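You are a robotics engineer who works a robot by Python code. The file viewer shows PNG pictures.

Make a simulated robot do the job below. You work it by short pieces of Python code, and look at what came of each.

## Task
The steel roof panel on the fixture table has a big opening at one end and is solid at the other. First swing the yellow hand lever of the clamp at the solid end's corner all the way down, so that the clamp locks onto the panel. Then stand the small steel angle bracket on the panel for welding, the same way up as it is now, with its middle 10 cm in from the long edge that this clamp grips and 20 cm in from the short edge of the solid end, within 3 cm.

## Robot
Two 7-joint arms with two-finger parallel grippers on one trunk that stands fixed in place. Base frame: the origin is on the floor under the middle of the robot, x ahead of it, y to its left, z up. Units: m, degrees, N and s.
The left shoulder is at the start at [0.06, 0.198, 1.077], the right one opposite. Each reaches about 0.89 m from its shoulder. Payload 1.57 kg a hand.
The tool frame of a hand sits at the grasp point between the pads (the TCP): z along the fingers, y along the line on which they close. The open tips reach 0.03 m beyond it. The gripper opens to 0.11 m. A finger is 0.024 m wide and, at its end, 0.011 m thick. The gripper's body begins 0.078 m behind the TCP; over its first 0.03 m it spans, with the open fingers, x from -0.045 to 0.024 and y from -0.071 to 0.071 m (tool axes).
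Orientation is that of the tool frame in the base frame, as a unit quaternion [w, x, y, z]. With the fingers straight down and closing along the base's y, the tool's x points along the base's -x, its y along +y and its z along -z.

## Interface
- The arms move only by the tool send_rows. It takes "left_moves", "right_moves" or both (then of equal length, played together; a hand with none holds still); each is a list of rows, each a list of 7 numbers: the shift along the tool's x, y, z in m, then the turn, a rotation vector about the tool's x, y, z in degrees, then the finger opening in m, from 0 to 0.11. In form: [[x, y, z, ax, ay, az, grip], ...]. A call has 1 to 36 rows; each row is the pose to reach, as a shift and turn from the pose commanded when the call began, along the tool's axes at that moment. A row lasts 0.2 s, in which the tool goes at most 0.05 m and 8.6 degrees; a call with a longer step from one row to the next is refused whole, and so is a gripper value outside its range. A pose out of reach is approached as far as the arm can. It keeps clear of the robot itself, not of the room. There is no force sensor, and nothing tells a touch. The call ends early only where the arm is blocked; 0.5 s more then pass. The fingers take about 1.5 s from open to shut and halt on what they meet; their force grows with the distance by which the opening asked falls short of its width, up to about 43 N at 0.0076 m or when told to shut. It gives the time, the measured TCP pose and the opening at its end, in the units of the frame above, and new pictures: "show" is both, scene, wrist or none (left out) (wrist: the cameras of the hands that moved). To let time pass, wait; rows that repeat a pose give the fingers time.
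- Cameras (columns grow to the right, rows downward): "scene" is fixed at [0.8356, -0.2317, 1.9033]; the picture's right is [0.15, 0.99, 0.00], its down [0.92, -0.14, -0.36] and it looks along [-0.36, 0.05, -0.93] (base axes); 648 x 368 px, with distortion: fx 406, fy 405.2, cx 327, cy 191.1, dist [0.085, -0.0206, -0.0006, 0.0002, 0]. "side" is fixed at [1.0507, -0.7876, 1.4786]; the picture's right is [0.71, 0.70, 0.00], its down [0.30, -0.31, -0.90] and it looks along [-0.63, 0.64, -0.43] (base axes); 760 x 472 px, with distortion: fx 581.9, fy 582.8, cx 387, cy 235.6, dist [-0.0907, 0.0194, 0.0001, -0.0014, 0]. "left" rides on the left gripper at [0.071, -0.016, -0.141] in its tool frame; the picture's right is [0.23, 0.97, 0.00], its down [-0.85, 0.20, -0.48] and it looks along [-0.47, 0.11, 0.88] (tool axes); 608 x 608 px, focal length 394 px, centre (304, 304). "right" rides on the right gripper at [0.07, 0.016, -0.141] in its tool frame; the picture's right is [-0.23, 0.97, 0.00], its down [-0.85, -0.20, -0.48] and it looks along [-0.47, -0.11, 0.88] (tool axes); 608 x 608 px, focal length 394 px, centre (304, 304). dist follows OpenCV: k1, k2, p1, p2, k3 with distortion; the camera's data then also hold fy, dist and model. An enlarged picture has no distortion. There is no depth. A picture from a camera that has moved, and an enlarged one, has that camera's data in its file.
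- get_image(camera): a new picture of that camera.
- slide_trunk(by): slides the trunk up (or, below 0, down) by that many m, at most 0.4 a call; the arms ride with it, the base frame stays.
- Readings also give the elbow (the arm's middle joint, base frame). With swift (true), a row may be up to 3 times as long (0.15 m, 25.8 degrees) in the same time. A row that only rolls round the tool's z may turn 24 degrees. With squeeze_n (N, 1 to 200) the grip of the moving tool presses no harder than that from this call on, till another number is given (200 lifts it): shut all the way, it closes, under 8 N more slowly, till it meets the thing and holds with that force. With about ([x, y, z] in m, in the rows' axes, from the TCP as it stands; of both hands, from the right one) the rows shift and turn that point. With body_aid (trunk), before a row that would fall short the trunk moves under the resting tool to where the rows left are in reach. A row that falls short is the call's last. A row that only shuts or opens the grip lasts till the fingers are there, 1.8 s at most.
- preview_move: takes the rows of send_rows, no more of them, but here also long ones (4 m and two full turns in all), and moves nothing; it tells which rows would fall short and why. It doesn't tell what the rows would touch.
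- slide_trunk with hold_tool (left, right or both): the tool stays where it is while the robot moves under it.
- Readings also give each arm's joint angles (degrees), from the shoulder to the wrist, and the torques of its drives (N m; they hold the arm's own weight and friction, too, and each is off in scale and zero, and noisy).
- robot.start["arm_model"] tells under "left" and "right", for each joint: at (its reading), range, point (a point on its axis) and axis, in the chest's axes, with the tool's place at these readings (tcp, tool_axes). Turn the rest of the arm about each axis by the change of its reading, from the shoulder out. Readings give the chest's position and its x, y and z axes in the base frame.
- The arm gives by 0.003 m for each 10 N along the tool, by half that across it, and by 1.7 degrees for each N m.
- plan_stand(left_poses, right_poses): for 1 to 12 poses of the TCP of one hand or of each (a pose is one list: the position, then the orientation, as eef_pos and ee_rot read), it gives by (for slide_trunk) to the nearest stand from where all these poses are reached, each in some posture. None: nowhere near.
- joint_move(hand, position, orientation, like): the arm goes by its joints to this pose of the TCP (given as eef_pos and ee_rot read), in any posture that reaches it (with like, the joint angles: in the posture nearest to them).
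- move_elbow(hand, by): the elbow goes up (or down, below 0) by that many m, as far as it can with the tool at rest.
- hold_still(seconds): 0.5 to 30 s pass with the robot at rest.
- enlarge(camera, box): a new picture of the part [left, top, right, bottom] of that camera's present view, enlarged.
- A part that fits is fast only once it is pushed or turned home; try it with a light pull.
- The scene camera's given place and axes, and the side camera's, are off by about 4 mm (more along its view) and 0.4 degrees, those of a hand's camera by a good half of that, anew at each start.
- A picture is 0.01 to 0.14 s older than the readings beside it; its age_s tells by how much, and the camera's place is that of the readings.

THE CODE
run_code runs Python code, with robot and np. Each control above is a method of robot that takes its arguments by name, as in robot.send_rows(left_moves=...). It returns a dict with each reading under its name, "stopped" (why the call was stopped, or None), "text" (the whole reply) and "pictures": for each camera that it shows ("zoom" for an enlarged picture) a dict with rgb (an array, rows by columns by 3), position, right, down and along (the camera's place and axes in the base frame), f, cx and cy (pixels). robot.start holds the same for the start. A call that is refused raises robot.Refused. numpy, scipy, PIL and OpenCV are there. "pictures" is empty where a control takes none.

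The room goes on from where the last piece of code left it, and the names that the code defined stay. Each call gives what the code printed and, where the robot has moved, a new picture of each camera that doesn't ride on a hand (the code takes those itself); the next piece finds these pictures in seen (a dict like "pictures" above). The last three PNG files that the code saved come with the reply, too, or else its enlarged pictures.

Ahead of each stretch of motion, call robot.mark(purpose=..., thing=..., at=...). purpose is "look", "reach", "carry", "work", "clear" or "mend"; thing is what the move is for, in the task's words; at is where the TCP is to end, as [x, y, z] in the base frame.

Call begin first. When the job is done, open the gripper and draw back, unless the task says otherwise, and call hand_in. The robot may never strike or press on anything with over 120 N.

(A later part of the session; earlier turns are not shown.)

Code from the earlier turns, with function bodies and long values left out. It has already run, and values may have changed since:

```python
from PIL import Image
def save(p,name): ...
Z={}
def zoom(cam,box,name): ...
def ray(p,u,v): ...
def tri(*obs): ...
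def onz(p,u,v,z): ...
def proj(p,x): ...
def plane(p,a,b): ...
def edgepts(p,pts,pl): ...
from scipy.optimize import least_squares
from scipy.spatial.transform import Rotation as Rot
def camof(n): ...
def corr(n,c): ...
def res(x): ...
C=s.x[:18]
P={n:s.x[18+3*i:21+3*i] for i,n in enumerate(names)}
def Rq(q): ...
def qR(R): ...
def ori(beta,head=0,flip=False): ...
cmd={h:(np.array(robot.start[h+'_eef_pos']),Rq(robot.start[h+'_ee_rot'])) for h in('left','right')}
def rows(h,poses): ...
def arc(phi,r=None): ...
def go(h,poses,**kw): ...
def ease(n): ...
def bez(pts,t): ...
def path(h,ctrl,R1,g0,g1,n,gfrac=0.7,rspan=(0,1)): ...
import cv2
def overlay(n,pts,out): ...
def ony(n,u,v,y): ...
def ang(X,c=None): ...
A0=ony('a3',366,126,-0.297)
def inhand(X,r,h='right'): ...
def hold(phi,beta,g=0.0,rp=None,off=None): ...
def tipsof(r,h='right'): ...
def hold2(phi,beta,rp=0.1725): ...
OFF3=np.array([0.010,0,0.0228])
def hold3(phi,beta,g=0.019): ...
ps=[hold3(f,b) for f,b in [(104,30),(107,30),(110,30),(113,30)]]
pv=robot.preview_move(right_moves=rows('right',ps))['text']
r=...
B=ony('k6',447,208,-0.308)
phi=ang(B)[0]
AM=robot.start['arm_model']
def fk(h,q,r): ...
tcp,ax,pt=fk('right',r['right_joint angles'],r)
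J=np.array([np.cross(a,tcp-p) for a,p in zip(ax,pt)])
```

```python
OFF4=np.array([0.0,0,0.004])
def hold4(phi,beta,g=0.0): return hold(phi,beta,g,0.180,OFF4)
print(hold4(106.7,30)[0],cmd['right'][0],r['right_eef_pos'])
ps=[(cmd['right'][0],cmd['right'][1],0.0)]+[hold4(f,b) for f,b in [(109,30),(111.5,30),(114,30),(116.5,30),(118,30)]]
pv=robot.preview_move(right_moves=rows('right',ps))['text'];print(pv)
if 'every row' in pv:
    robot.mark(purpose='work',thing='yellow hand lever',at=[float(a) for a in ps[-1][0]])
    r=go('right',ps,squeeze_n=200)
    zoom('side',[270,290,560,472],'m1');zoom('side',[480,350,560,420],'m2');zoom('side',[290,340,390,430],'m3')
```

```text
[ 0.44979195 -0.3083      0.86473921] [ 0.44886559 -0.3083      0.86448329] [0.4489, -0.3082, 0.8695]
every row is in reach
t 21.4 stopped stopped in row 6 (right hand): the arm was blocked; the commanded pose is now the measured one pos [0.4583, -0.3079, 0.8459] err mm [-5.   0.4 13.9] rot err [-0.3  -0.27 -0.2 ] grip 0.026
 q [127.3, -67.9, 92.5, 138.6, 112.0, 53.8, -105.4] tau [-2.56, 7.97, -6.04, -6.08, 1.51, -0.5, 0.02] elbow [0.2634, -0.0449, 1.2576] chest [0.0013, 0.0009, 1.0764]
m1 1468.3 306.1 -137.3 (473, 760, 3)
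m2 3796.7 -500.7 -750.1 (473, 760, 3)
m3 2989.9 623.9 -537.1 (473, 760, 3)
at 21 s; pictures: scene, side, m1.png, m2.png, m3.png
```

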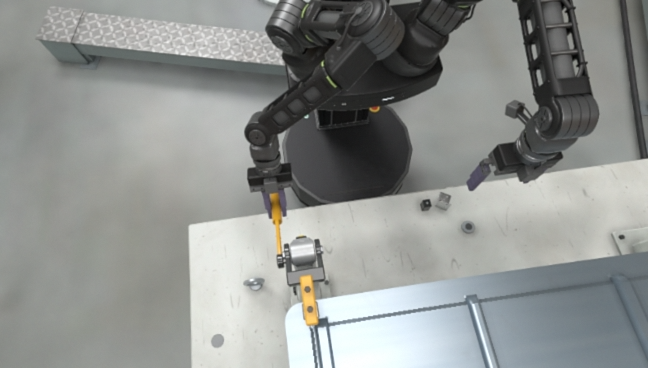

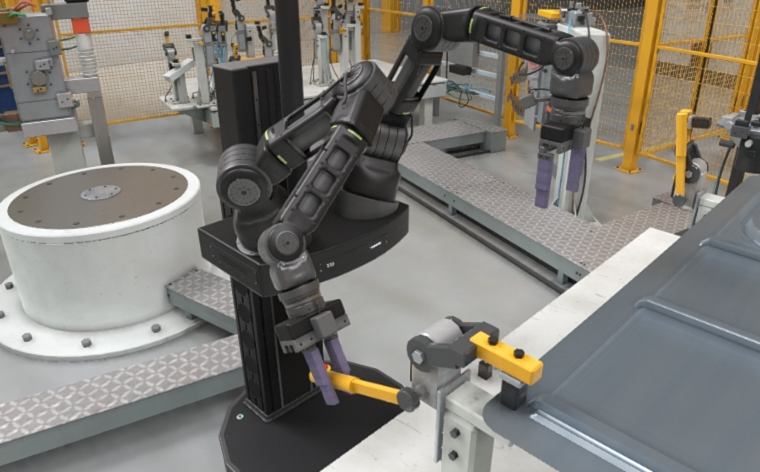

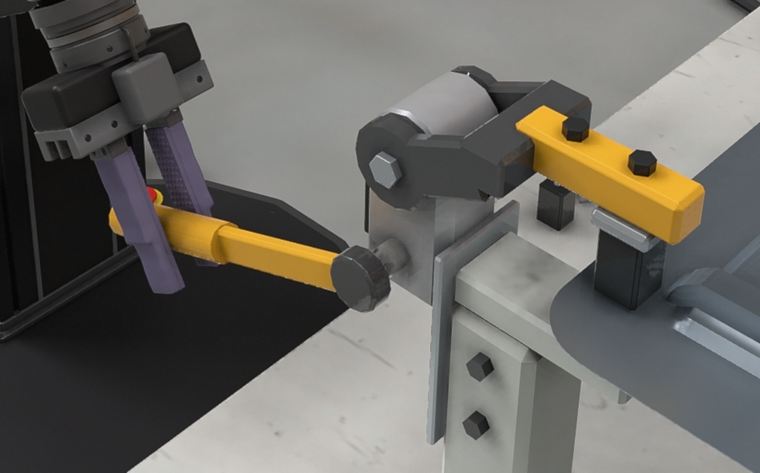

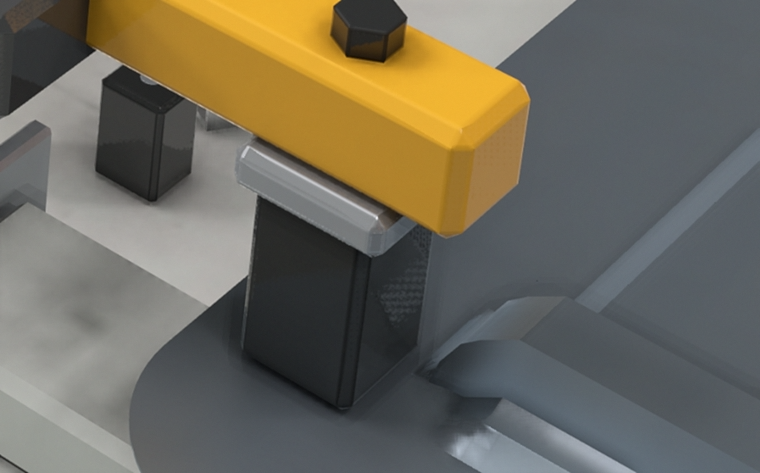

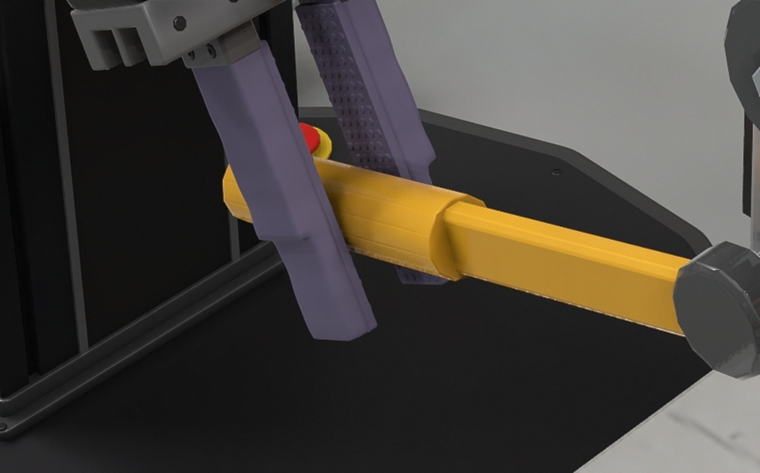

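```python
cmd['right']=(np.array(r['right_eef_pos']),Rq(r['right_ee_rot']))
B=ony('m3',455,237,-0.308);print('collar',ang(B));phi=ang(B)[0]
for q in(0.17,0.18,0.19,0.2):print(q,inhand(arc(phi,q),r))
# lever angle from the yellow silhouette of the flat bar
def levang(n,guess):
    p=corr(n,C);im=np.asarray(p['rgb']).astype(float);yel=((im[...,0]-im[...,2])>70).astype(np.float32)
    out=[]
    for q in (0.045,0.06,0.075,0.09,0.105):
        fs=np.arange(guess-25,guess+25,0.05);uv=np.array([proj(p,arc(f,q)) for f in fs]).astype(np.float32)
        m=cv2.remap(yel,uv[None,:,0],uv[None,:,1],cv2.INTER_LINEAR)[0]
        out.append(arc((m*fs).sum()/max(m.sum(),1e-6),q))
    out=np.array(out);d=np.linalg.svd(out-out.mean(0))[2][0];d*=np.sign(d@(out[-1]-out[0]))
    return round(float(np.degrees(np.arctan2(-d[0],d[2]))),1),ang(out[-1])[0]
for n,g in [('z2',11),('h1',22),('i1',62),('j1',89),('k1',103),('k4',106),('m1',111)]:print(n,levang(n,g))
for n,uv in [('b2',(346,91)),('i1',(598,208)),('j1',(642,220)),('j3',(443,92)),('k2',(451,146)),('k5',(451,149)),('m2',(451,150))]:print(n,ang(ony(n,*uv,-0.2625),A0))
zoom('side',[385,320,480,420],'m4')
rr=robot.get_image(camera='right');Z['r4']=rr['pictures']['right'];save(Z['r4'],'r4.png')
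```

```text
collar (111.1, 0.1274)
0.17 [-0.0093 -0.0004 -0.0014]
0.18 [ 0.0006 -0.0004 -0.003 ]
0.19 [ 0.0105 -0.0004 -0.0046]
0.2 [ 0.0203 -0.0004 -0.0062]
z2 (9.6, 12.2)
h1 (23.0, 25.4)
i1 (59.7, 62.6)
j1 (87.8, 89.5)
k1 (102.4, 103.5)
k4 (105.0, 106.2)
m1 (109.9, 110.7)
b2 (16.2, 0.1566)
i1 (-52.5, 0.1641)
j1 (-72.1, 0.1597)
j3 (-71.1, 0.1608)
k2 (-75.1, 0.1606)
k5 (-75.4, 0.1605)
m2 (-75.4, 0.1605)
m4 2700.6 165.9 -391.9 (473, 760, 3)
at 21 s; pictures: m4.png, r4.png
```

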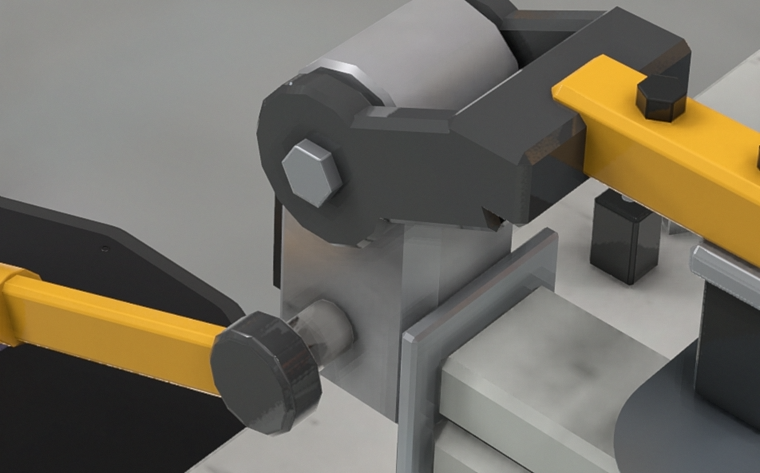

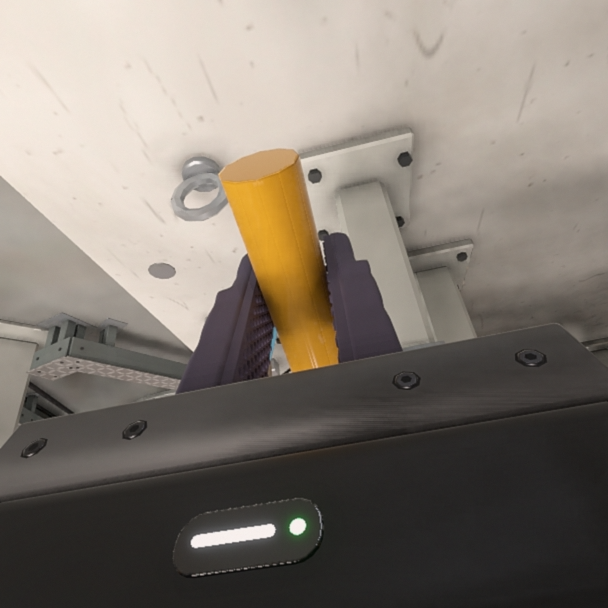

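```python
print('--- short further push');print(robot.preview_move(right_moves=rows('right',[hold(f,30,0.0,0.18,np.array([0.0006,0,-0.003])) for f in (113,115,116.5)]))['text'])
cmd['left']=(np.array(r['left_eef_pos']),Rq(r['left_ee_rot']))
W=(P['topR']-P['topL']);W[2]=0;W/=np.linalg.norm(W);hw=np.degrees(np.arctan2(W[1],W[0]));print('width heading',hw)
UP=(P['topR']+P['topL'])/2;print(UP)
for b in (50,55,60,65):
    pick=list(UP+[0,0,-0.015])+qR(ori(b,hw-90));pl=[0.852,-0.118,0.997]+qR(ori(b,-22))
    print('left',b,robot.plan_stand(left_poses=[pick])['text'],'|',robot.plan_stand(left_poses=[pl])['text'],'|',robot.plan_stand(left_poses=[pick,pl])['text'])
for b in (35,40,45,50):
    pick=list(UP+[0,0,-0.012])+qR(ori(b,hw));pl=[0.83,-0.135,1.0]+qR(ori(b,5))
    print('right',b,robot.plan_stand(right_poses=[pick])['text'],'|',robot.plan_stand(right_poses=[pl])['text'],'|',robot.plan_stand(right_poses=[pick,pl])['text'])
```

```text
--- short further push
every row is in reach
width heading 58.54841286115271
[0.44569042 0.23344786 0.61985496]
left 50 by: 0.0 | by: None | by: None
left 55 by: 0.0 | by: None | by: None
left 60 by: 0.0 | by: None | by: None
left 65 by: 0.0 | by: None | by: None
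right 35 by: 0.0 | by: None | by: None
right 40 by: 0.0 | by: None | by: None
right 45 by: 0.0 | by: 0.0 | by: 0.0
right 50 by: 0.0 | by: 0.0 | by: 0.0
at 21 s; pictures: scene, side
```

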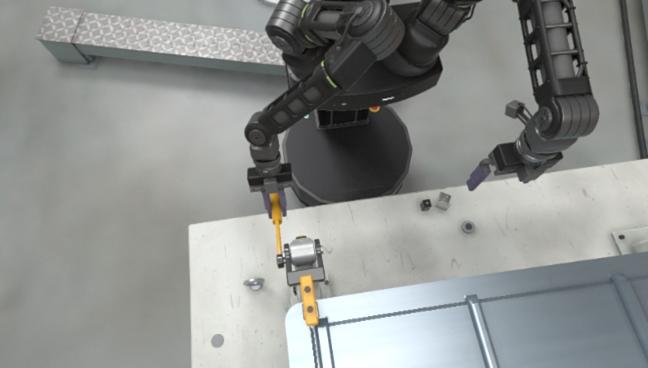

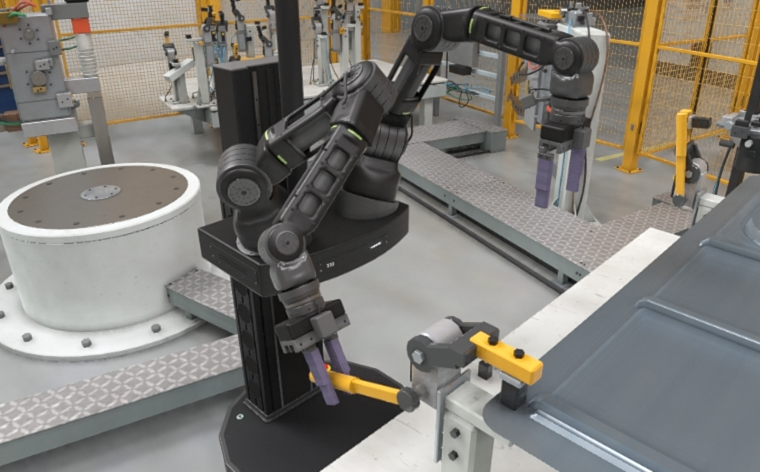

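```python
pb=np.array(r['right_eef_pos'])
robot.mark(purpose='work',thing='yellow hand lever',at=[float(a) for a in pb+[0,0,-0.015]])
r=robot.slide_trunk(by=-0.015);print(r['text'])
zoom('side',[270,290,560,472],'n1');zoom('side',[290,340,390,430],'n3')
print(levang('m1',111),levang('n1',111),levang('m3',111),levang('n3',111))
d=np.abs(np.asarray(Z['n3']['rgb']).astype(int)-np.asarray(Z['m3']['rgb']).astype(int)).clip(0,85)*3
Image.fromarray(d.astype(np.uint8)).save('diff.png')
```

```text
time_s: 22.3
left_eef_pos: [0.547, 0.1996, 1.0703]
left_ee_rot: [0.0, 0.0, 1.0, -0.001]
left_gripper_width: 0.1098
left_joint angles: [-33.0, 27.4, -33.0, 77.3, -5.6, 80.4, 3.8]
left_joint torques: [-5.43, -11.23, 0.72, -6.72, -0.1, 0.02, 0.04]
left_elbow: [0.2106, 0.2168, 1.3334]
right_eef_pos: [0.4582, -0.3088, 0.8453]
right_ee_rot: [0.266, 0.001, 0.964, -0.004]
right_gripper_width: 0.0261
right_joint angles: [126.4, -67.6, 90.8, 138.6, 110.6, 54.4, -104.4]
right_joint torques: [3.02, 3.04, 4.36, 1.62, -2.0, -2.33, 0.05]
right_elbow: [0.2592, -0.0416, 1.2462]
trunk travel left (down, up): [-0.511, 0.079]
chest position: [-0.0013, 0.0023, 1.0651]
chest axes: [[1.0, 0.0001, 0.0009], [-0.0001, 1.0, -0.0021], [-0.0009, 0.0021, 1.0]]
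n1 1468.3 306.1 -137.3 (473, 760, 3)
n3 2989.9 623.9 -537.1 (473, 760, 3)
(109.9, 110.7) (110.1, 110.7) (110.0, 110.9) (110.0, 110.9)
at 22 s; pictures: scene, side, n1.png, n3.png, diff.png
```

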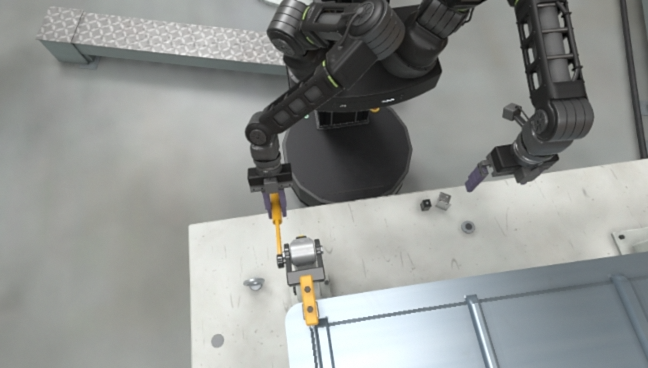

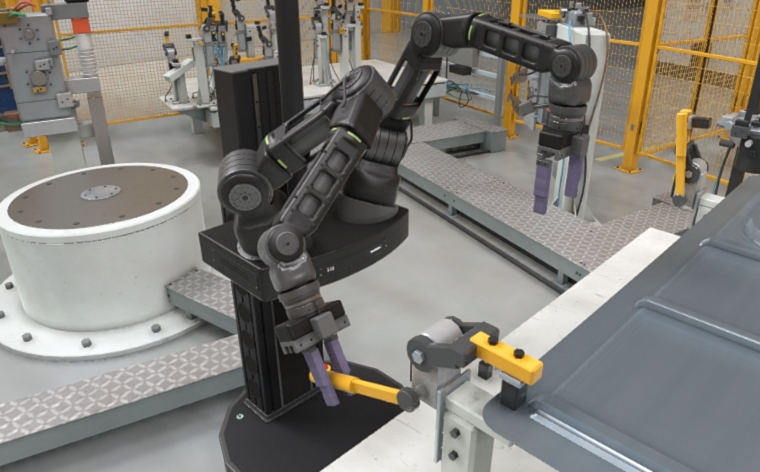

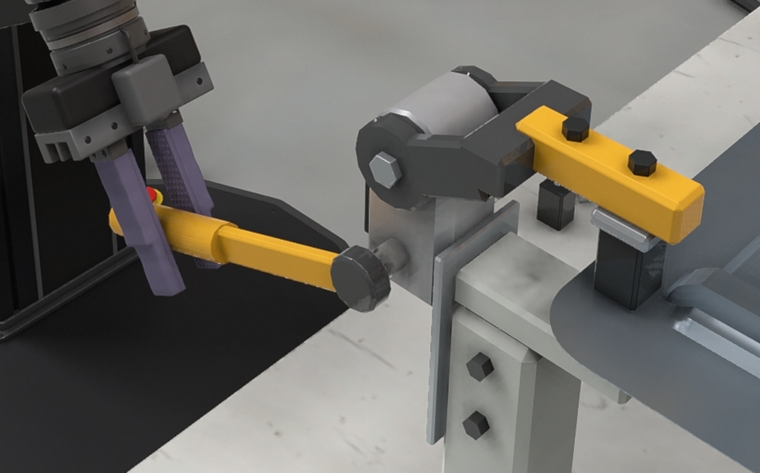

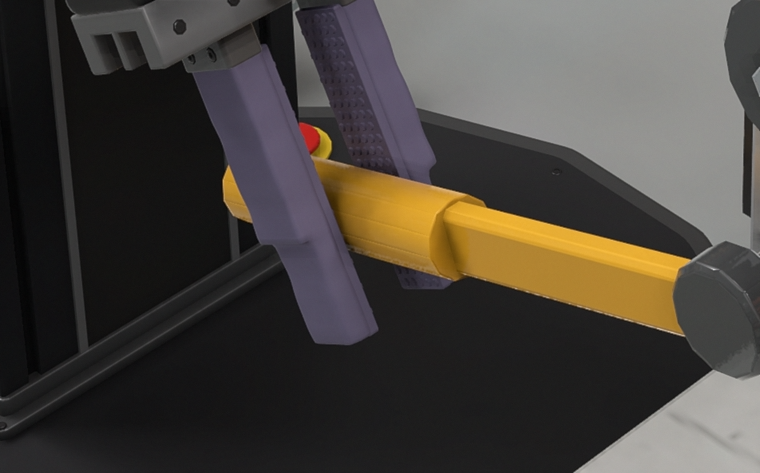

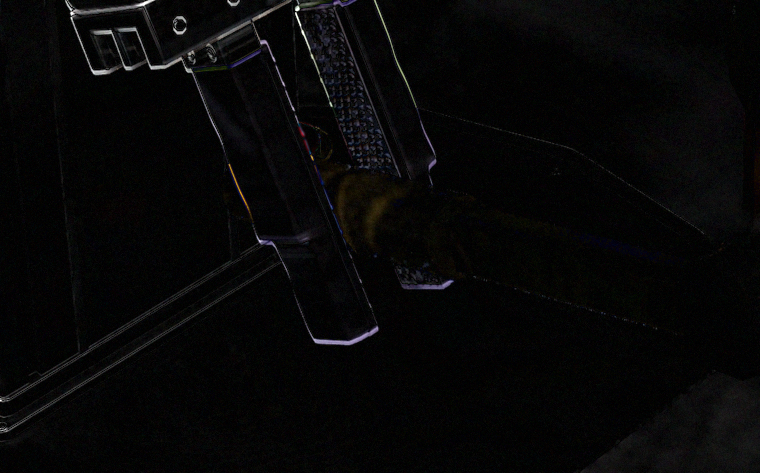

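```python
cmd['right']=(np.array(r['right_eef_pos'])+[0,0,-0.014],cmd['right'][1])
BETA=50;NV=np.array([W[1],-W[0],0])
UPc=UP-NV*0.001
Rp=ori(BETA,hw);PICK=UPc-W*0.008;PICK[2]=0.610;PRE=PICK-Rp.apply([0,0,0.06])+[0,0,0.012]
print(PICK,PRE)
def fkR(h,q,chest):
    m=AM[h];R=Rot.identity();t=np.zeros(3);pt=[]
    for i in range(7):
        a=R.apply(m['axis'][i]);p=R.apply(m['point'][i])+t;pt.append(p)
        Q=Rot.from_rotvec(a/np.linalg.norm(a)*np.radians(q[i]-m['at'][i]));R=Q*R;t=Q.apply(t-p)+p
    return R.apply(m['tcp'])+t+chest,R*Rot.from_matrix(np.array(m['tool_axes']).T),np.array(pt)+chest
lo,hi=np.array(AM['right']['range']).T
def ik(p,R,q0,chest,w=0.0003):
    f=lambda q:(lambda a:np.concatenate([(a[0]-p)*10,(a[1]*R.inv()).as_rotvec()*2,w*(q-q0)]))(fkR('right',q,chest))
    s=least_squares(f,np.clip(q0,lo+1,hi-1),bounds=(lo,hi));return s.x.round(1),round(float(np.linalg.norm(s.fun[:6])),4)
ch=np.array([0.001,0,1.0625])
for nm,p,R in [('pre',PRE,Rp),('pick',PICK,Rp),('place',np.array([0.823,-0.132,1.0]),ori(BETA,0))]:
    for q0 in ([-30,60,-20,80,0,30,0],[126,-68,91,138,110,54,-104]):
        q,e=ik(p,R,np.array(q0,float),ch);print(nm,q,e,fkR('right',q,ch)[2][3].round(3))
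up=np.array([0.44,-0.308,0.935])
for mid in ([0.47,-0.2,0.98],[0.5,-0.1,0.95]):
    ps=[(up,ori(25),0.05),(np.array(mid),ori(30,15),0.04),(np.array([0.45,0.05,0.82]),ori(40,40),0.03),(PRE,Rp,0.03),(PICK,Rp,0.03)]
    print(robot.preview_move(right_moves=rows('right',ps))['text'])
```

```text
[0.44066312 0.22714499 0.61      ] [0.41668081 0.1879351  0.66056726]
pre [-33.7  78.7  -5.9 111.1 -16.4 -44.9 -13.5] 0.0004 [ 0.319 -0.048  1.145]
pre [ 113.8  -84.   147.   113.   152.4   49.4 -148.3] 0.2743 [0.202 0.06  1.159]
pick [-34.1  89.8  -5.6  94.7 -16.6 -39.8 -11.2] 0.0003 [ 0.317 -0.026  1.089]
pick [ 116.2  -84.   147.   103.9  140.4   39.4 -138.3] 0.7688 [0.214 0.054 1.157]
place [-26.2  55.3 -32.8  62.1   0.3  19.8   8.2] 0.0001 [ 0.311 -0.153  1.239]
place [129.  -83.9  90.   75.8  96.7  34.3 -40.6] 0.3301 [ 0.28  -0.007  1.168]
right hand would fall short: row 5 (row 5: the arm would meet the robot's body; short by 0.055 m and 0.0 degrees; another posture of the arm reaches the last pose; with body_aid the robot looks for a place from which the rows are in reach)
right hand would fall short: row 4, 5 (row 4: joint 2, 3 at its end (1 is at the shoulder); short by 0.039 m and 4.0 degrees; another posture of the arm reaches the last pose; with body_aid the robot looks for a place from which the rows are in reach)
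at 22 s; pictures: scene, side
```

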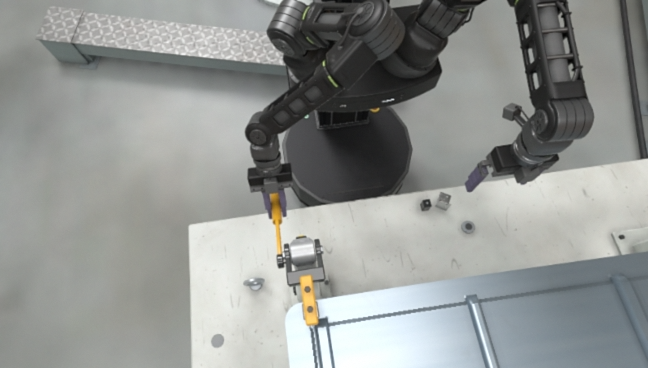

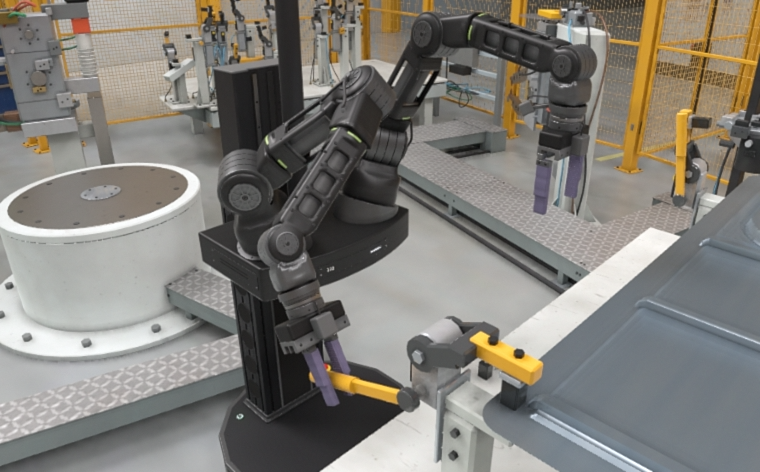

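```python
p0,R0=cmd['right'];p1=p0+[0,0,0.011];END=np.array([0.425,-0.30,0.965])
ps=[(p1,R0,0.0),(p1,R0,0.042)]
keep=cmd['right'];cmd['right']=(p1,R0)
ps+=path('right',[p1-R0.apply([0,0,0.07]),END],ori(22),0.042,0.042,5);cmd['right']=keep
pv=robot.preview_move(right_moves=rows('right',ps))['text'];print(pv)
if 'every row' in pv:
    robot.mark(purpose='clear',thing='yellow hand lever',at=[float(a) for a in END])
    r=go('right',ps)
    zoom('side',[270,290,560,472],'p1');print(levang('p1',111))
```

```text
every row is in reach
t 24.6 stopped None pos [0.4263, -0.302, 0.9644] err mm [ 1.3 -2.  -0.6] rot err [ 0.4   0.21 -0.27] grip 0.042
 q [109.3, -64.6, 65.9, 133.8, 70.6, 62.8, -75.6] tau [-3.57, 5.96, -4.26, -5.9, 0.56, -0.12, 0.03] elbow [0.1785, -0.0166, 1.2823] chest [0.0017, 0.0003, 1.0612]
p1 1468.3 306.1 -137.3 (473, 760, 3)
(110.1, 110.8)
at 25 s; pictures: scene, side, p1.png
```

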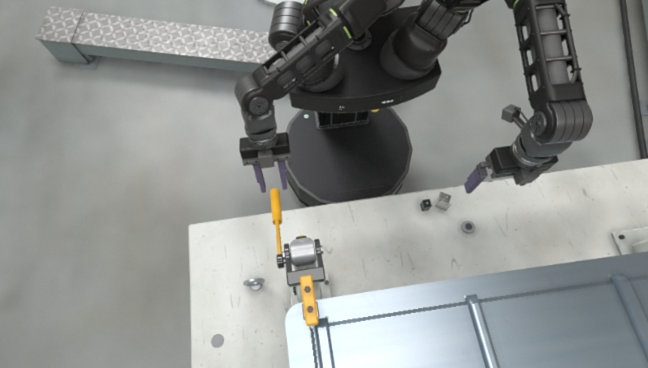

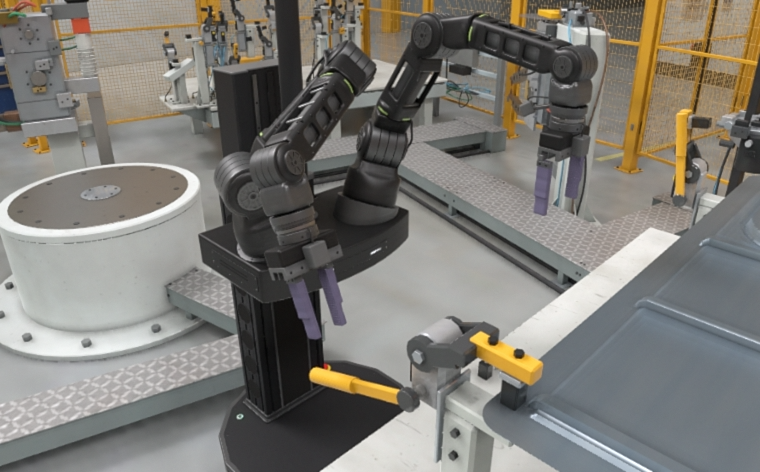

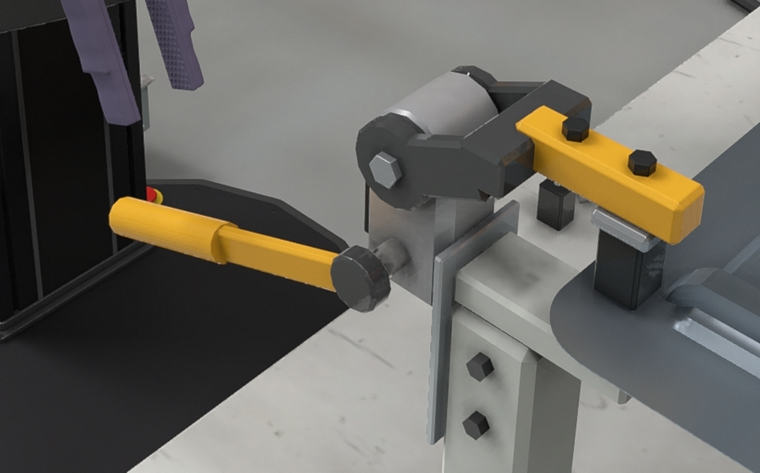

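```python
ch=np.array(r['chest position']);qn=np.array(r['right_joint angles'])
cmd['right']=(np.array(r['right_eef_pos']),Rq(r['right_ee_rot']))
def trace(qa,qb):
    pa=fkR('right',qa,ch)[0];pb=fkR('right',qb,ch)[0]
    for s in np.linspace(0,1,11):
        p,R,pt=fkR('right',qa+(qb-qa)*s,ch);d=pb-pa;t=np.clip((p-pa)@d/(d@d),0,1)
        print('  ',round(s,1),p.round(3),'z',R.apply([0,0,1]).round(2),'wrist',pt[5].round(2),'elb',pt[3].round(2),'off',round(np.linalg.norm(p-pa-t*d),3))
PRE2=PICK-Rp.apply([0,0,0.08])+[0,0,0.03]
for q0 in ([-30,60,-20,80,0,30,0],[-10,75,30,110,-50,-45,20]):
    q,e=ik(PRE2,Rp,np.array(q0,float),ch);print(q,e);trace(qn,q)
for up in ([0.43,-0.22,1.0],[0.45,-0.15,0.98],[0.45,-0.3,1.05]):
    ps=[(np.array(up),ori(22,10),0.042),(np.array([0.45,0.05,0.82]),ori(40,40),0.042),(PRE2,Rp,0.042),(PICK,Rp,0.042)]
    print(robot.preview_move(right_moves=rows('right',ps))['text'])
```

```text
[-34.2  72.2  -5.9 118.2 -16.3 -45.4 -13.9] 0.0004
   0.0 [ 0.425 -0.301  0.964] z [ 0.38  0.   -0.93] wrist [ 0.33 -0.3   1.19] elb [ 0.18 -0.02  1.28] off 0.0
   0.1 [ 0.447 -0.295  1.022] z [ 0.52  0.02 -0.86] wrist [ 0.32 -0.3   1.23] elb [ 0.11 -0.06  1.33] off 0.062
   0.2 [ 0.466 -0.294  1.055] z [ 0.62  0.07 -0.78] wrist [ 0.32 -0.31  1.25] elb [ 0.06 -0.13  1.36] off 0.1
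   0.3 [ 0.492 -0.29   1.059] z [ 0.67  0.12 -0.73] wrist [ 0.33 -0.32  1.24] elb [ 0.04 -0.2   1.37] off 0.116
   0.4 [ 0.525 -0.269  1.036] z [ 0.69  0.19 -0.7 ] wrist [ 0.36 -0.31  1.21] elb [ 0.06 -0.27  1.36] off 0.127
   0.5 [ 0.56  -0.223  0.994] z [ 0.69  0.25 -0.68] wrist [ 0.39 -0.28  1.16] elb [ 0.11 -0.32  1.34] off 0.15
   0.6 [ 0.582 -0.152  0.938] z [ 0.66  0.31 -0.68] wrist [ 0.42 -0.23  1.1 ] elb [ 0.18 -0.33  1.32] off 0.169
   0.7 [ 0.582 -0.062  0.877] z [ 0.63  0.38 -0.68] wrist [ 0.43 -0.15  1.04] elb [ 0.25 -0.3   1.29] off 0.17
   0.8 [0.552 0.033 0.814] z [ 0.59  0.45 -0.67] wrist [ 0.41 -0.08  0.98] elb [ 0.3  -0.24  1.25] off 0.143
   0.9 [0.492 0.117 0.752] z [ 0.52  0.55 -0.66] wrist [ 0.37 -0.02  0.91] elb [ 0.32 -0.15  1.22] off 0.085
   1.0 [0.408 0.175 0.691] z [ 0.4   0.65 -0.64] wrist [0.31 0.02 0.85] elb [ 0.31 -0.06  1.18] off 0.0
[-33.   72.1  -5.  118.2 -16.  -45.1 -15.3] 0.0003
   0.0 [ 0.425 -0.301  0.964] z [ 0.38  0.   -0.93] wrist [ 0.33 -0.3   1.19] elb [ 0.18 -0.02  1.28] off 0.0
   0.1 [ 0.447 -0.295  1.022] z [ 0.52  0.02 -0.86] wrist [ 0.32 -0.3   1.23] elb [ 0.11 -0.06  1.33] off 0.062
   0.2 [ 0.466 -0.294  1.054] z [ 0.62  0.07 -0.79] wrist [ 0.32 -0.31  1.24] elb [ 0.06 -0.13  1.36] off 0.099
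   0.3 [ 0.492 -0.29   1.058] z [ 0.67  0.12 -0.73] wrist [ 0.33 -0.32  1.24] elb [ 0.04 -0.2   1.37] off 0.115
   0.4 [ 0.525 -0.269  1.036] z [ 0.69  0.19 -0.7 ] wrist [ 0.36 -0.32  1.2 ] elb [ 0.06 -0.27  1.36] off 0.127
   0.5 [ 0.559 -0.224  0.993] z [ 0.69  0.25 -0.68] wrist [ 0.39 -0.29  1.16] elb [ 0.11 -0.32  1.34] off 0.149
   0.6 [ 0.582 -0.153  0.938] z [ 0.66  0.31 -0.68] wrist [ 0.42 -0.23  1.1 ] elb [ 0.18 -0.33  1.32] off 0.169
   0.7 [ 0.582 -0.064  0.877] z [ 0.63  0.38 -0.68] wrist [ 0.43 -0.16  1.04] elb [ 0.25 -0.3   1.29] off 0.17
   0.8 [0.553 0.031 0.814] z [ 0.59  0.45 -0.67] wrist [ 0.41 -0.08  0.98] elb [ 0.3  -0.24  1.25] off 0.143
   0.9 [0.493 0.116 0.752] z [ 0.52  0.55 -0.66] wrist [ 0.37 -0.02  0.91] elb [ 0.33 -0.16  1.22] off 0.085
   1.0 [0.409 0.174 0.691] z [ 0.4   0.65 -0.64] wrist [0.31 0.02 0.85] elb [ 0.32 -0.06  1.17] off 0.0
right hand would fall short: row 4 (row 4: the arm would meet the robot's body; short by 0.052 m and 0.0 degrees; another posture of the arm reaches the last pose; with body_aid the robot looks for a place from which the rows are in reach)
right hand would fall short: row 4 (row 4: the arm would meet the robot's body; short by 0.048 m and 0.0 degrees; another posture of the arm reaches the last pose; with body_aid the robot looks for a place from which the rows are in reach)
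right hand would fall short: row 4 (row 4: the arm would meet the robot's body; short by 0.045 m and 0.0 degrees; another posture of the arm reaches the last pose; with body_aid the robot looks for a place from which the rows are in reach)
at 25 s; pictures: scene, side
```

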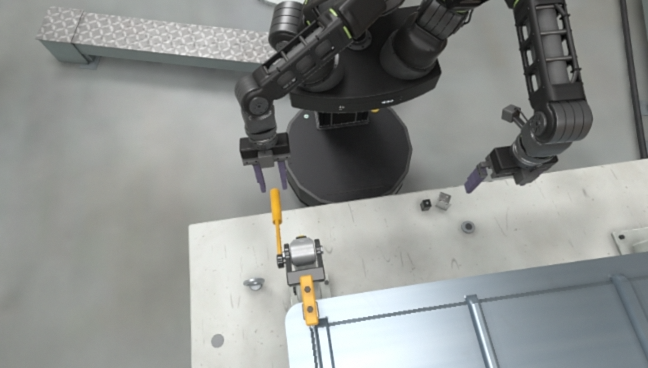

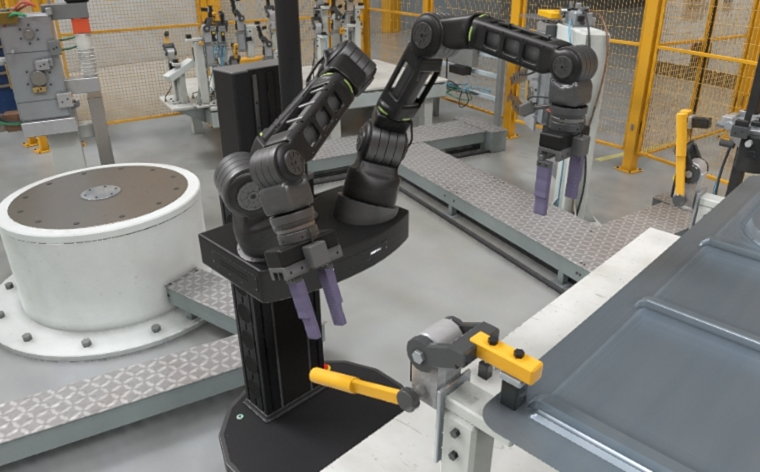

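```python
def boxd(p,a,b):return np.linalg.norm(np.maximum(0,np.maximum(np.array(a)-p,p-np.array(b))))
HP=np.array([[sx,sy,0.03] for sx in(-.012,.012) for sy in(-.033,.033)]+[[sx,sy,-0.078] for sx in(-.045,.024) for sy in(-.071,.071)]+[[0.09,0.016,-0.13]])
def clear(p,R):
    pts=p+R.apply(HP)
    return min(min(boxd(x,(0.575,-0.325,0.55),(0.79,-0.2,1.045)),boxd(x,(0.40,-0.325,0.82),(0.6,-0.29,0.92)),boxd(x,(0.73,-0.32,0.9),(1.5,1.2,0.97))) for x in pts)
def score(qb):
    pa=fkR('right',qn,ch)[0];pb=fkR('right',qb,ch)[0];c=9;off=0;L=0;pp=pa
    for s in np.linspace(0.05,1,20):
        p,R,pt=fkR('right',qn+(qb-qn)*s,ch);d=pb-pa;t=np.clip((p-pa)@d/(d@d),0,1);c=min(c,clear(p,R));off=max(off,np.linalg.norm(p-pa-t*d));L+=np.linalg.norm(p-pp);pp=p
    return c,off,L+np.linalg.norm(pb-PRE2)
out=[]
for p in [(0.42,-0.15,0.95),(0.42,-0.05,0.9),(0.38,-0.05,0.9),(0.42,0.03,0.85),(0.38,0.05,0.85),(0.38,0.1,0.8),(0.40,0.12,0.76),(0.40,0.0,0.95)]:
  for b,hd in [(15,20),(25,30),(35,45)]:
    for q0 in ([-30,50,-20,120,0,10,0],[-60,50,-60,120,30,10,0]):
        q,e=ik(np.array(p),ori(b,hd),np.array(q0,float),ch)
        if e<0.002: out.append((score(q),p,b,hd,q,fkR('right',q,ch)[2][3].round(2)))
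for o in sorted(out,key=lambda o:o[0][2])[:30]:print(np.round(o[0],3),*o[1:])
```

```text
[0.031 0.075 0.645] (0.42, -0.05, 0.9) 35 45 [ -6.1   8.6   6.8 144.1  -9.7   2.7 -27.1] [ 0.14 -0.29  1.35]
[0.04  0.105 0.682] (0.38, -0.05, 0.9) 25 30 [-53.8   7.  -28.7 146.3 -47.7  15.8  36.7] [ 0.11 -0.26  1.36]
[0.041 0.106 0.697] (0.42, 0.03, 0.85) 35 45 [-39.9  27.4 -16.1 139.5 -10.6 -10.3 -11.4] [ 0.2  -0.19  1.34]
[0.041 0.106 0.697] (0.42, 0.03, 0.85) 35 45 [-40.2  27.4 -16.4 139.5 -11.3 -10.3 -10.6] [ 0.2  -0.19  1.34]
[0.043 0.127 0.699] (0.38, -0.05, 0.9) 15 20 [-56.   12.7 -28.4 138.1 -29.5  28.2  31.9] [ 0.13 -0.23  1.36]
[0.043 0.115 0.707] (0.38, 0.05, 0.85) 35 45 [-54.1  28.  -22.5 144.4  -5.3 -13.6  -7.7] [ 0.17 -0.16  1.35]
[0.043 0.116 0.707] (0.38, 0.05, 0.85) 35 45 [-52.1  27.7 -20.5 144.4  -2.1 -13.6 -11.5] [ 0.18 -0.16  1.35]
[0.038 0.116 0.707] (0.42, -0.15, 0.95) 25 30 [-25.5  -5.7 -18.  139.4 -24.1  27.4  -6.8] [ 0.07 -0.31  1.35]
[0.039 0.108 0.71 ] (0.4, 0.0, 0.95) 35 45 [-42.4   3.3 -15.7 142.8 -24.4  10.9   0.7] [ 0.11 -0.28  1.36]
[0.041 0.119 0.714] (0.4, 0.0, 0.95) 25 30 [-53.3   8.3 -19.1 135.8 -34.9  26.4  31. ] [ 0.12 -0.25  1.36]
[0.047 0.13  0.716] (0.42, -0.05, 0.9) 25 30 [-59.9  14.3 -39.4 139.1 -23.   13.3  10.7] [ 0.13 -0.22  1.36]
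[0.04  0.126 0.72 ] (0.42, -0.15, 0.95) 15 20 [-31.4   0.3 -19.  132.5 -27.4  39.4  10.1] [ 0.1  -0.29  1.35]
[0.046 0.142 0.722] (0.42, -0.05, 0.9) 15 20 [-55.8  18.7 -32.5 130.9 -19.9  27.9  20. ] [ 0.15 -0.2   1.36]
[0.044 0.129 0.727] (0.38, 0.1, 0.8) 35 45 [-57.   43.8 -19.1 137.   -1.5 -20.6  -2.3] [ 0.2  -0.08  1.31]
[0.044 0.131 0.728] (0.38, 0.1, 0.8) 35 45 [-54.2  43.2 -16.5 137.    2.6 -20.6  -7.8] [ 0.21 -0.09  1.31]
[0.049 0.147 0.731] (0.42, 0.03, 0.85) 25 30 [-64.1  33.6 -33.8 133.1  -1.    4.4   4.2] [ 0.16 -0.12  1.34]
[0.044 0.14  0.738] (0.4, 0.0, 0.95) 15 20 [-56.8  14.6 -21.8 126.8 -23.7  38.9  31.7] [ 0.13 -0.22  1.36]
[0.042 0.138 0.738] (0.4, 0.12, 0.76) 35 45 [-53.8  53.6 -17.1 129.3  -2.4 -23.   -0.9] [ 0.23 -0.05  1.28]
[0.04  0.141 0.739] (0.4, 0.12, 0.76) 35 45 [-50.9  53.  -14.4 129.3   1.7 -23.   -6.7] [ 0.24 -0.06  1.28]
[0.05  0.154 0.742] (0.38, 0.05, 0.85) 25 30 [-75.1  34.4 -37.  137.2   3.2   3.2   8.1] [ 0.13 -0.1   1.35]
[0.05  0.163 0.746] (0.42, 0.03, 0.85) 15 20 [-63.4  36.8 -32.4 124.3  -3.8  20.7  18. ] [ 0.17 -0.11  1.34]
[0.05  0.165 0.753] (0.38, 0.05, 0.85) 15 20 [-71.9  36.6 -34.  128.4  -2.3  19.7  23.2] [ 0.14 -0.1   1.34]
[0.046 0.142 0.756] (0.42, -0.15, 0.95) 25 30 [-50.2  -7.3 -41.6 139.4 -30.4  28.8  -1.2] [ 0.07 -0.33  1.34]
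[0.051 0.166 0.759] (0.42, 0.03, 0.85) 25 30 [-66.5  34.5 -36.4 133.1  19.    4.7 -14.9] [ 0.16 -0.12  1.34]
[0.05  0.17  0.762] (0.38, 0.1, 0.8) 25 30 [-72.   47.6 -28.7 129.6  10.6  -1.5   8.8] [ 0.15 -0.04  1.31]
[0.046 0.149 0.768] (0.42, -0.15, 0.95) 35 45 [-36.   -8.9 -38.2 141.8   4.1  21.6 -55.8] [ 0.06 -0.33  1.34]
[0.052 0.171 0.77 ] (0.38, 0.05, 0.85) 25 30 [-76.7  35.1 -38.7 137.2  21.7   3.5  -9.9] [ 0.13 -0.1   1.35]
[0.051 0.177 0.77 ] (0.4, 0.12, 0.76) 25 30 [-66.5  56.4 -24.6 122.3  11.8  -3.9   8. ] [ 0.18 -0.02  1.28]
[0.055 0.165 0.774] (0.42, -0.05, 0.9) 25 30 [-76.9  20.  -57.7 139.2  11.2  12.5 -20.9] [ 0.12 -0.19  1.37]
[0.051 0.183 0.777] (0.38, 0.1, 0.8) 15 20 [-71.   49.6 -28.9 121.    5.4  15.7  23.2] [ 0.16 -0.04  1.31]
at 25 s; pictures: none, as the robot has not moved
```

```python
WP=np.array([0.385,0.11,0.78]);RW=ori(35,45)
qw,e=ik(WP,RW,np.array([-60,48,-21,133,0,-20,0.]),ch);print(qw,e,score(qw));trace(qn,qw)
```

```text
[-57.   49.  -18.9 134.   -2.7 -22.6   0.4] 0.0 (np.float64(0.04503018234759748), np.float64(0.1316530988876629), np.float64(0.7314847450489234))
   0.0 [ 0.425 -0.301  0.964] z [ 0.38  0.   -0.93] wrist [ 0.33 -0.3   1.19] elb [ 0.18 -0.02  1.28] off 0.0
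   0.1 [ 0.441 -0.278  1.026] z [ 0.52  0.05 -0.85] wrist [ 0.31 -0.29  1.23] elb [ 0.1  -0.05  1.33] off 0.067
   0.2 [ 0.45  -0.26   1.061] z [ 0.62  0.12 -0.78] wrist [ 0.3  -0.29  1.25] elb [ 0.04 -0.1   1.36] off 0.108
   0.3 [ 0.462 -0.239  1.069] z [ 0.65  0.22 -0.73] wrist [ 0.3  -0.29  1.25] elb [ 0.01 -0.17  1.37] off 0.126
   0.4 [ 0.478 -0.206  1.052] z [ 0.64  0.31 -0.7 ] wrist [ 0.32 -0.28  1.22] elb [ 0.02 -0.24  1.37] off 0.131
   0.5 [ 0.491 -0.157  1.017] z [ 0.59  0.39 -0.71] wrist [ 0.35 -0.25  1.19] elb [ 0.06 -0.29  1.36] off 0.131
   0.6 [ 0.493 -0.095  0.971] z [ 0.52  0.43 -0.74] wrist [ 0.37 -0.2   1.15] elb [ 0.11 -0.3   1.35] off 0.123
   0.7 [ 0.48  -0.028  0.919] z [ 0.45  0.44 -0.77] wrist [ 0.37 -0.14  1.11] elb [ 0.17 -0.28  1.34] off 0.105
   0.8 [0.453 0.032 0.866] z [ 0.41  0.43 -0.81] wrist [ 0.35 -0.07  1.06] elb [ 0.22 -0.22  1.33] off 0.074
   0.9 [0.418 0.079 0.819] z [ 0.39  0.41 -0.82] wrist [ 0.32 -0.02  1.02] elb [ 0.23 -0.15  1.32] off 0.036
   1.0 [0.385 0.11  0.78 ] z [ 0.41  0.41 -0.82] wrist [0.29 0.01 0.98] elb [ 0.21 -0.06  1.3 ] off 0.0
at 25 s; pictures: none, as the robot has not moved
```

```python
robot.mark(purpose='reach',thing='small steel angle bracket',at=[float(a) for a in PICK])
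r=robot.joint_move(hand='right',position=[float(a) for a in WP],orientation=qR(RW),like=[float(a) for a in qw]);print(r['text'])
cmd['right']=(np.array(r['right_eef_pos']),Rq(r['right_ee_rot']))
rr=robot.get_image(camera='right');Z['r5']=rr['pictures']['right'];save(Z['r5'],'r5.png')
ps=path('right',[PRE2+[0,-0.01,0.01],PRE],Rp,0.042,0.042,6)
print(robot.preview_move(right_moves=rows('right',ps+[(PICK,Rp,0.042)]))['text'])
print([proj(Z['r5'],P[k]).round() for k in('topL','topR','botL','botR','footL','footR','block')])
```

```text
time_s: 29.9
left_eef_pos: [0.5488, 0.1992, 1.0708]
left_ee_rot: [-0.001, 0.0, 1.0, 0.0]
left_gripper_width: 0.1098
left_joint angles: [-33.0, 27.2, -33.0, 77.1, -5.7, 80.6, 3.8]
left_joint torques: [-5.13, -10.91, 0.8, -6.86, 0.0, -0.02, -0.09]
left_elbow: [0.2147, 0.218, 1.3332]
right_eef_pos: [0.3839, 0.1091, 0.7806]
right_ee_rot: [0.278, -0.367, 0.88, 0.118]
right_gripper_width: 0.042
right_joint angles: [-56.1, 48.9, -18.1, 134.2, -2.0, -23.0, -1.1]
right_joint torques: [-3.34, -12.12, 1.41, -3.48, 0.02, -0.71, 0.05]
right_elbow: [0.211, -0.0674, 1.2993]
trunk travel left (down, up): [-0.511, 0.079]
chest position: [0.0016, 0.0009, 1.0638]
chest axes: [[1.0, 0.0, -0.0016], [0.0, 1.0, -0.0006], [0.0016, 0.0006, 1.0]]
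every row is in reach
[array([351., 175.]), array([364., 203.]), array([337., 126.]), array([351., 157.]), array([403.,  98.]), array([412., 132.]), array([312., 142.])]
at 30 s; pictures: scene, side, r5.png
```

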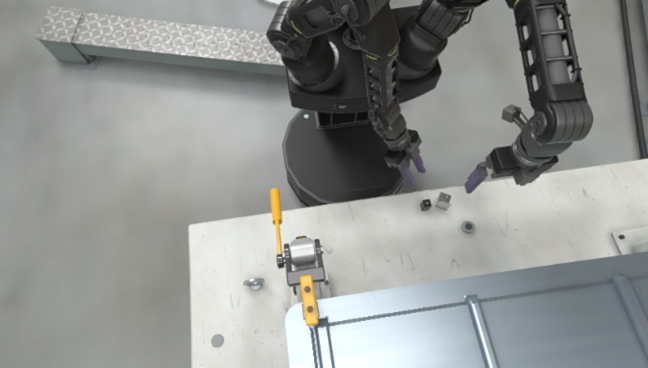

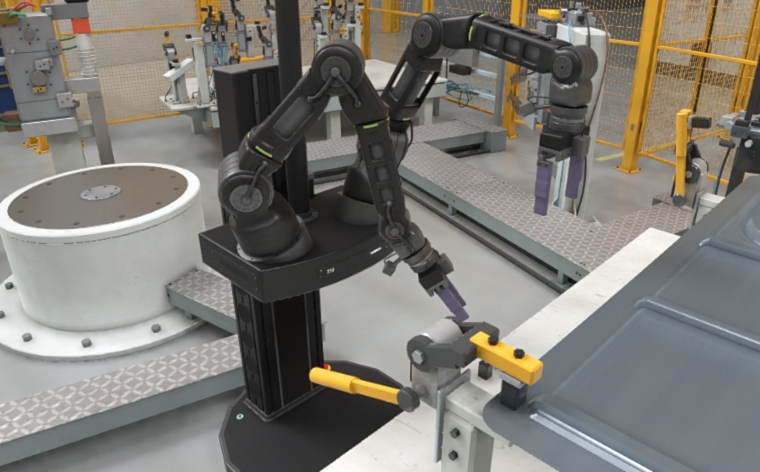

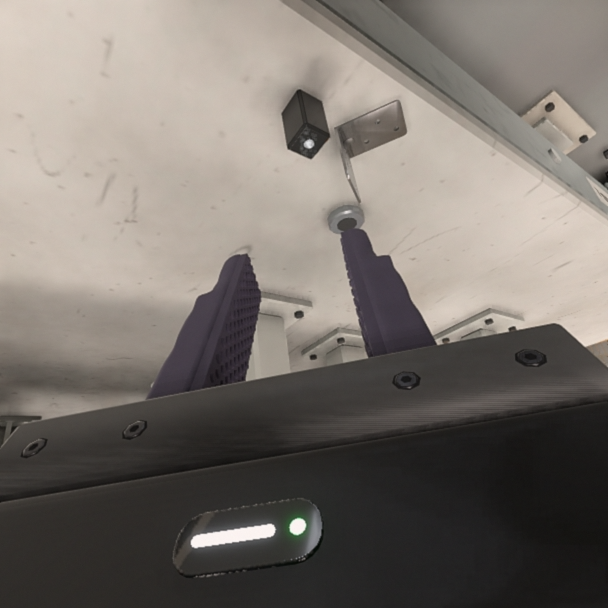

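```python
zoom('right',[275,80,415,220],'r6')
overlay('r6',[P[k] for k in('topL','topR','botL','botR','footL','footR','block','fh1')],'o6.png')
```

```text
r6 1711.5 125.9 972.8 (608, 608, 3)
at 30 s; pictures: r6.png, o6.png
```

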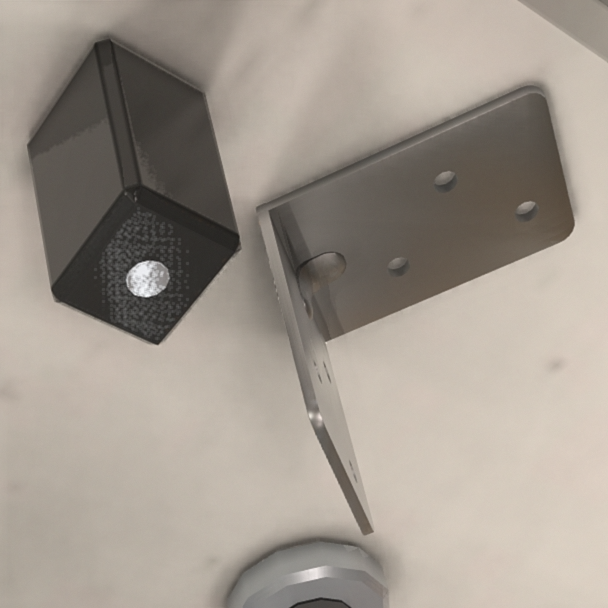

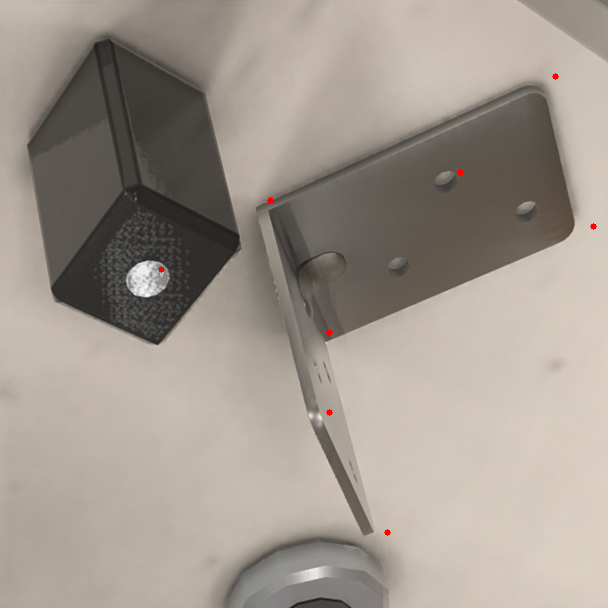

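```python
PICK=PICK+NV*0.001;PICK[2]=0.611
ps=path('right',[PICK-Rp.apply([0,0,0.10])+[0,0,0.035],PICK-Rp.apply([0,0,0.05])+[0,0,0.012],PICK],Rp,0.042,0.03,10,rspan=(0,0.65))
pv=robot.preview_move(right_moves=rows('right',ps))['text'];print(pv)
for p,R,g in ps: print(p.round(3),min((p+R.apply(HP))[:,2]).round(3))
if 'every row' in pv:
    robot.mark(purpose='reach',thing='small steel angle bracket',at=[float(a) for a in PICK])
    r=go('right',ps,show='wrist');Z['r7']=r['pictures']['right'];save(Z['r7'],'r7.png')
    zoom('scene',[405,170,475,225],'q1');zoom('right',[200,120,440,380],'r8')
```

```text
every row is in reach
[0.387 0.117 0.77 ] 0.738
[0.391 0.128 0.755] 0.724
[0.396 0.141 0.737] 0.706
[0.402 0.155 0.716] 0.686
[0.409 0.169 0.695] 0.666
[0.416 0.183 0.674] 0.645
[0.424 0.197 0.654] 0.625
[0.431 0.209 0.636] 0.608
[0.437 0.219 0.621] 0.593
[0.442 0.227 0.611] 0.583
t 32.4 stopped None pos [0.4436, 0.228, 0.6095] err mm [ 2.1  1.4 -1.5] rot err [-0.1   0.05 -0.05] grip 0.0297
 q [-40.8, 90.9, -11.3, 94.5, -17.0, -41.5, -2.2] tau [-5.34, -16.18, 2.32, -3.17, 0.06, -0.88, 0.06] elbow [0.297, -0.0005, 1.0956] chest [0.0032, 0.0007, 1.0628]
q1 2750.9 -435.4 142.8 (372, 648, 3)
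r8 921.6 266.6 430.3 (608, 608, 3)
at 32 s; pictures: scene, side, r7.png, q1.png, r8.png
```

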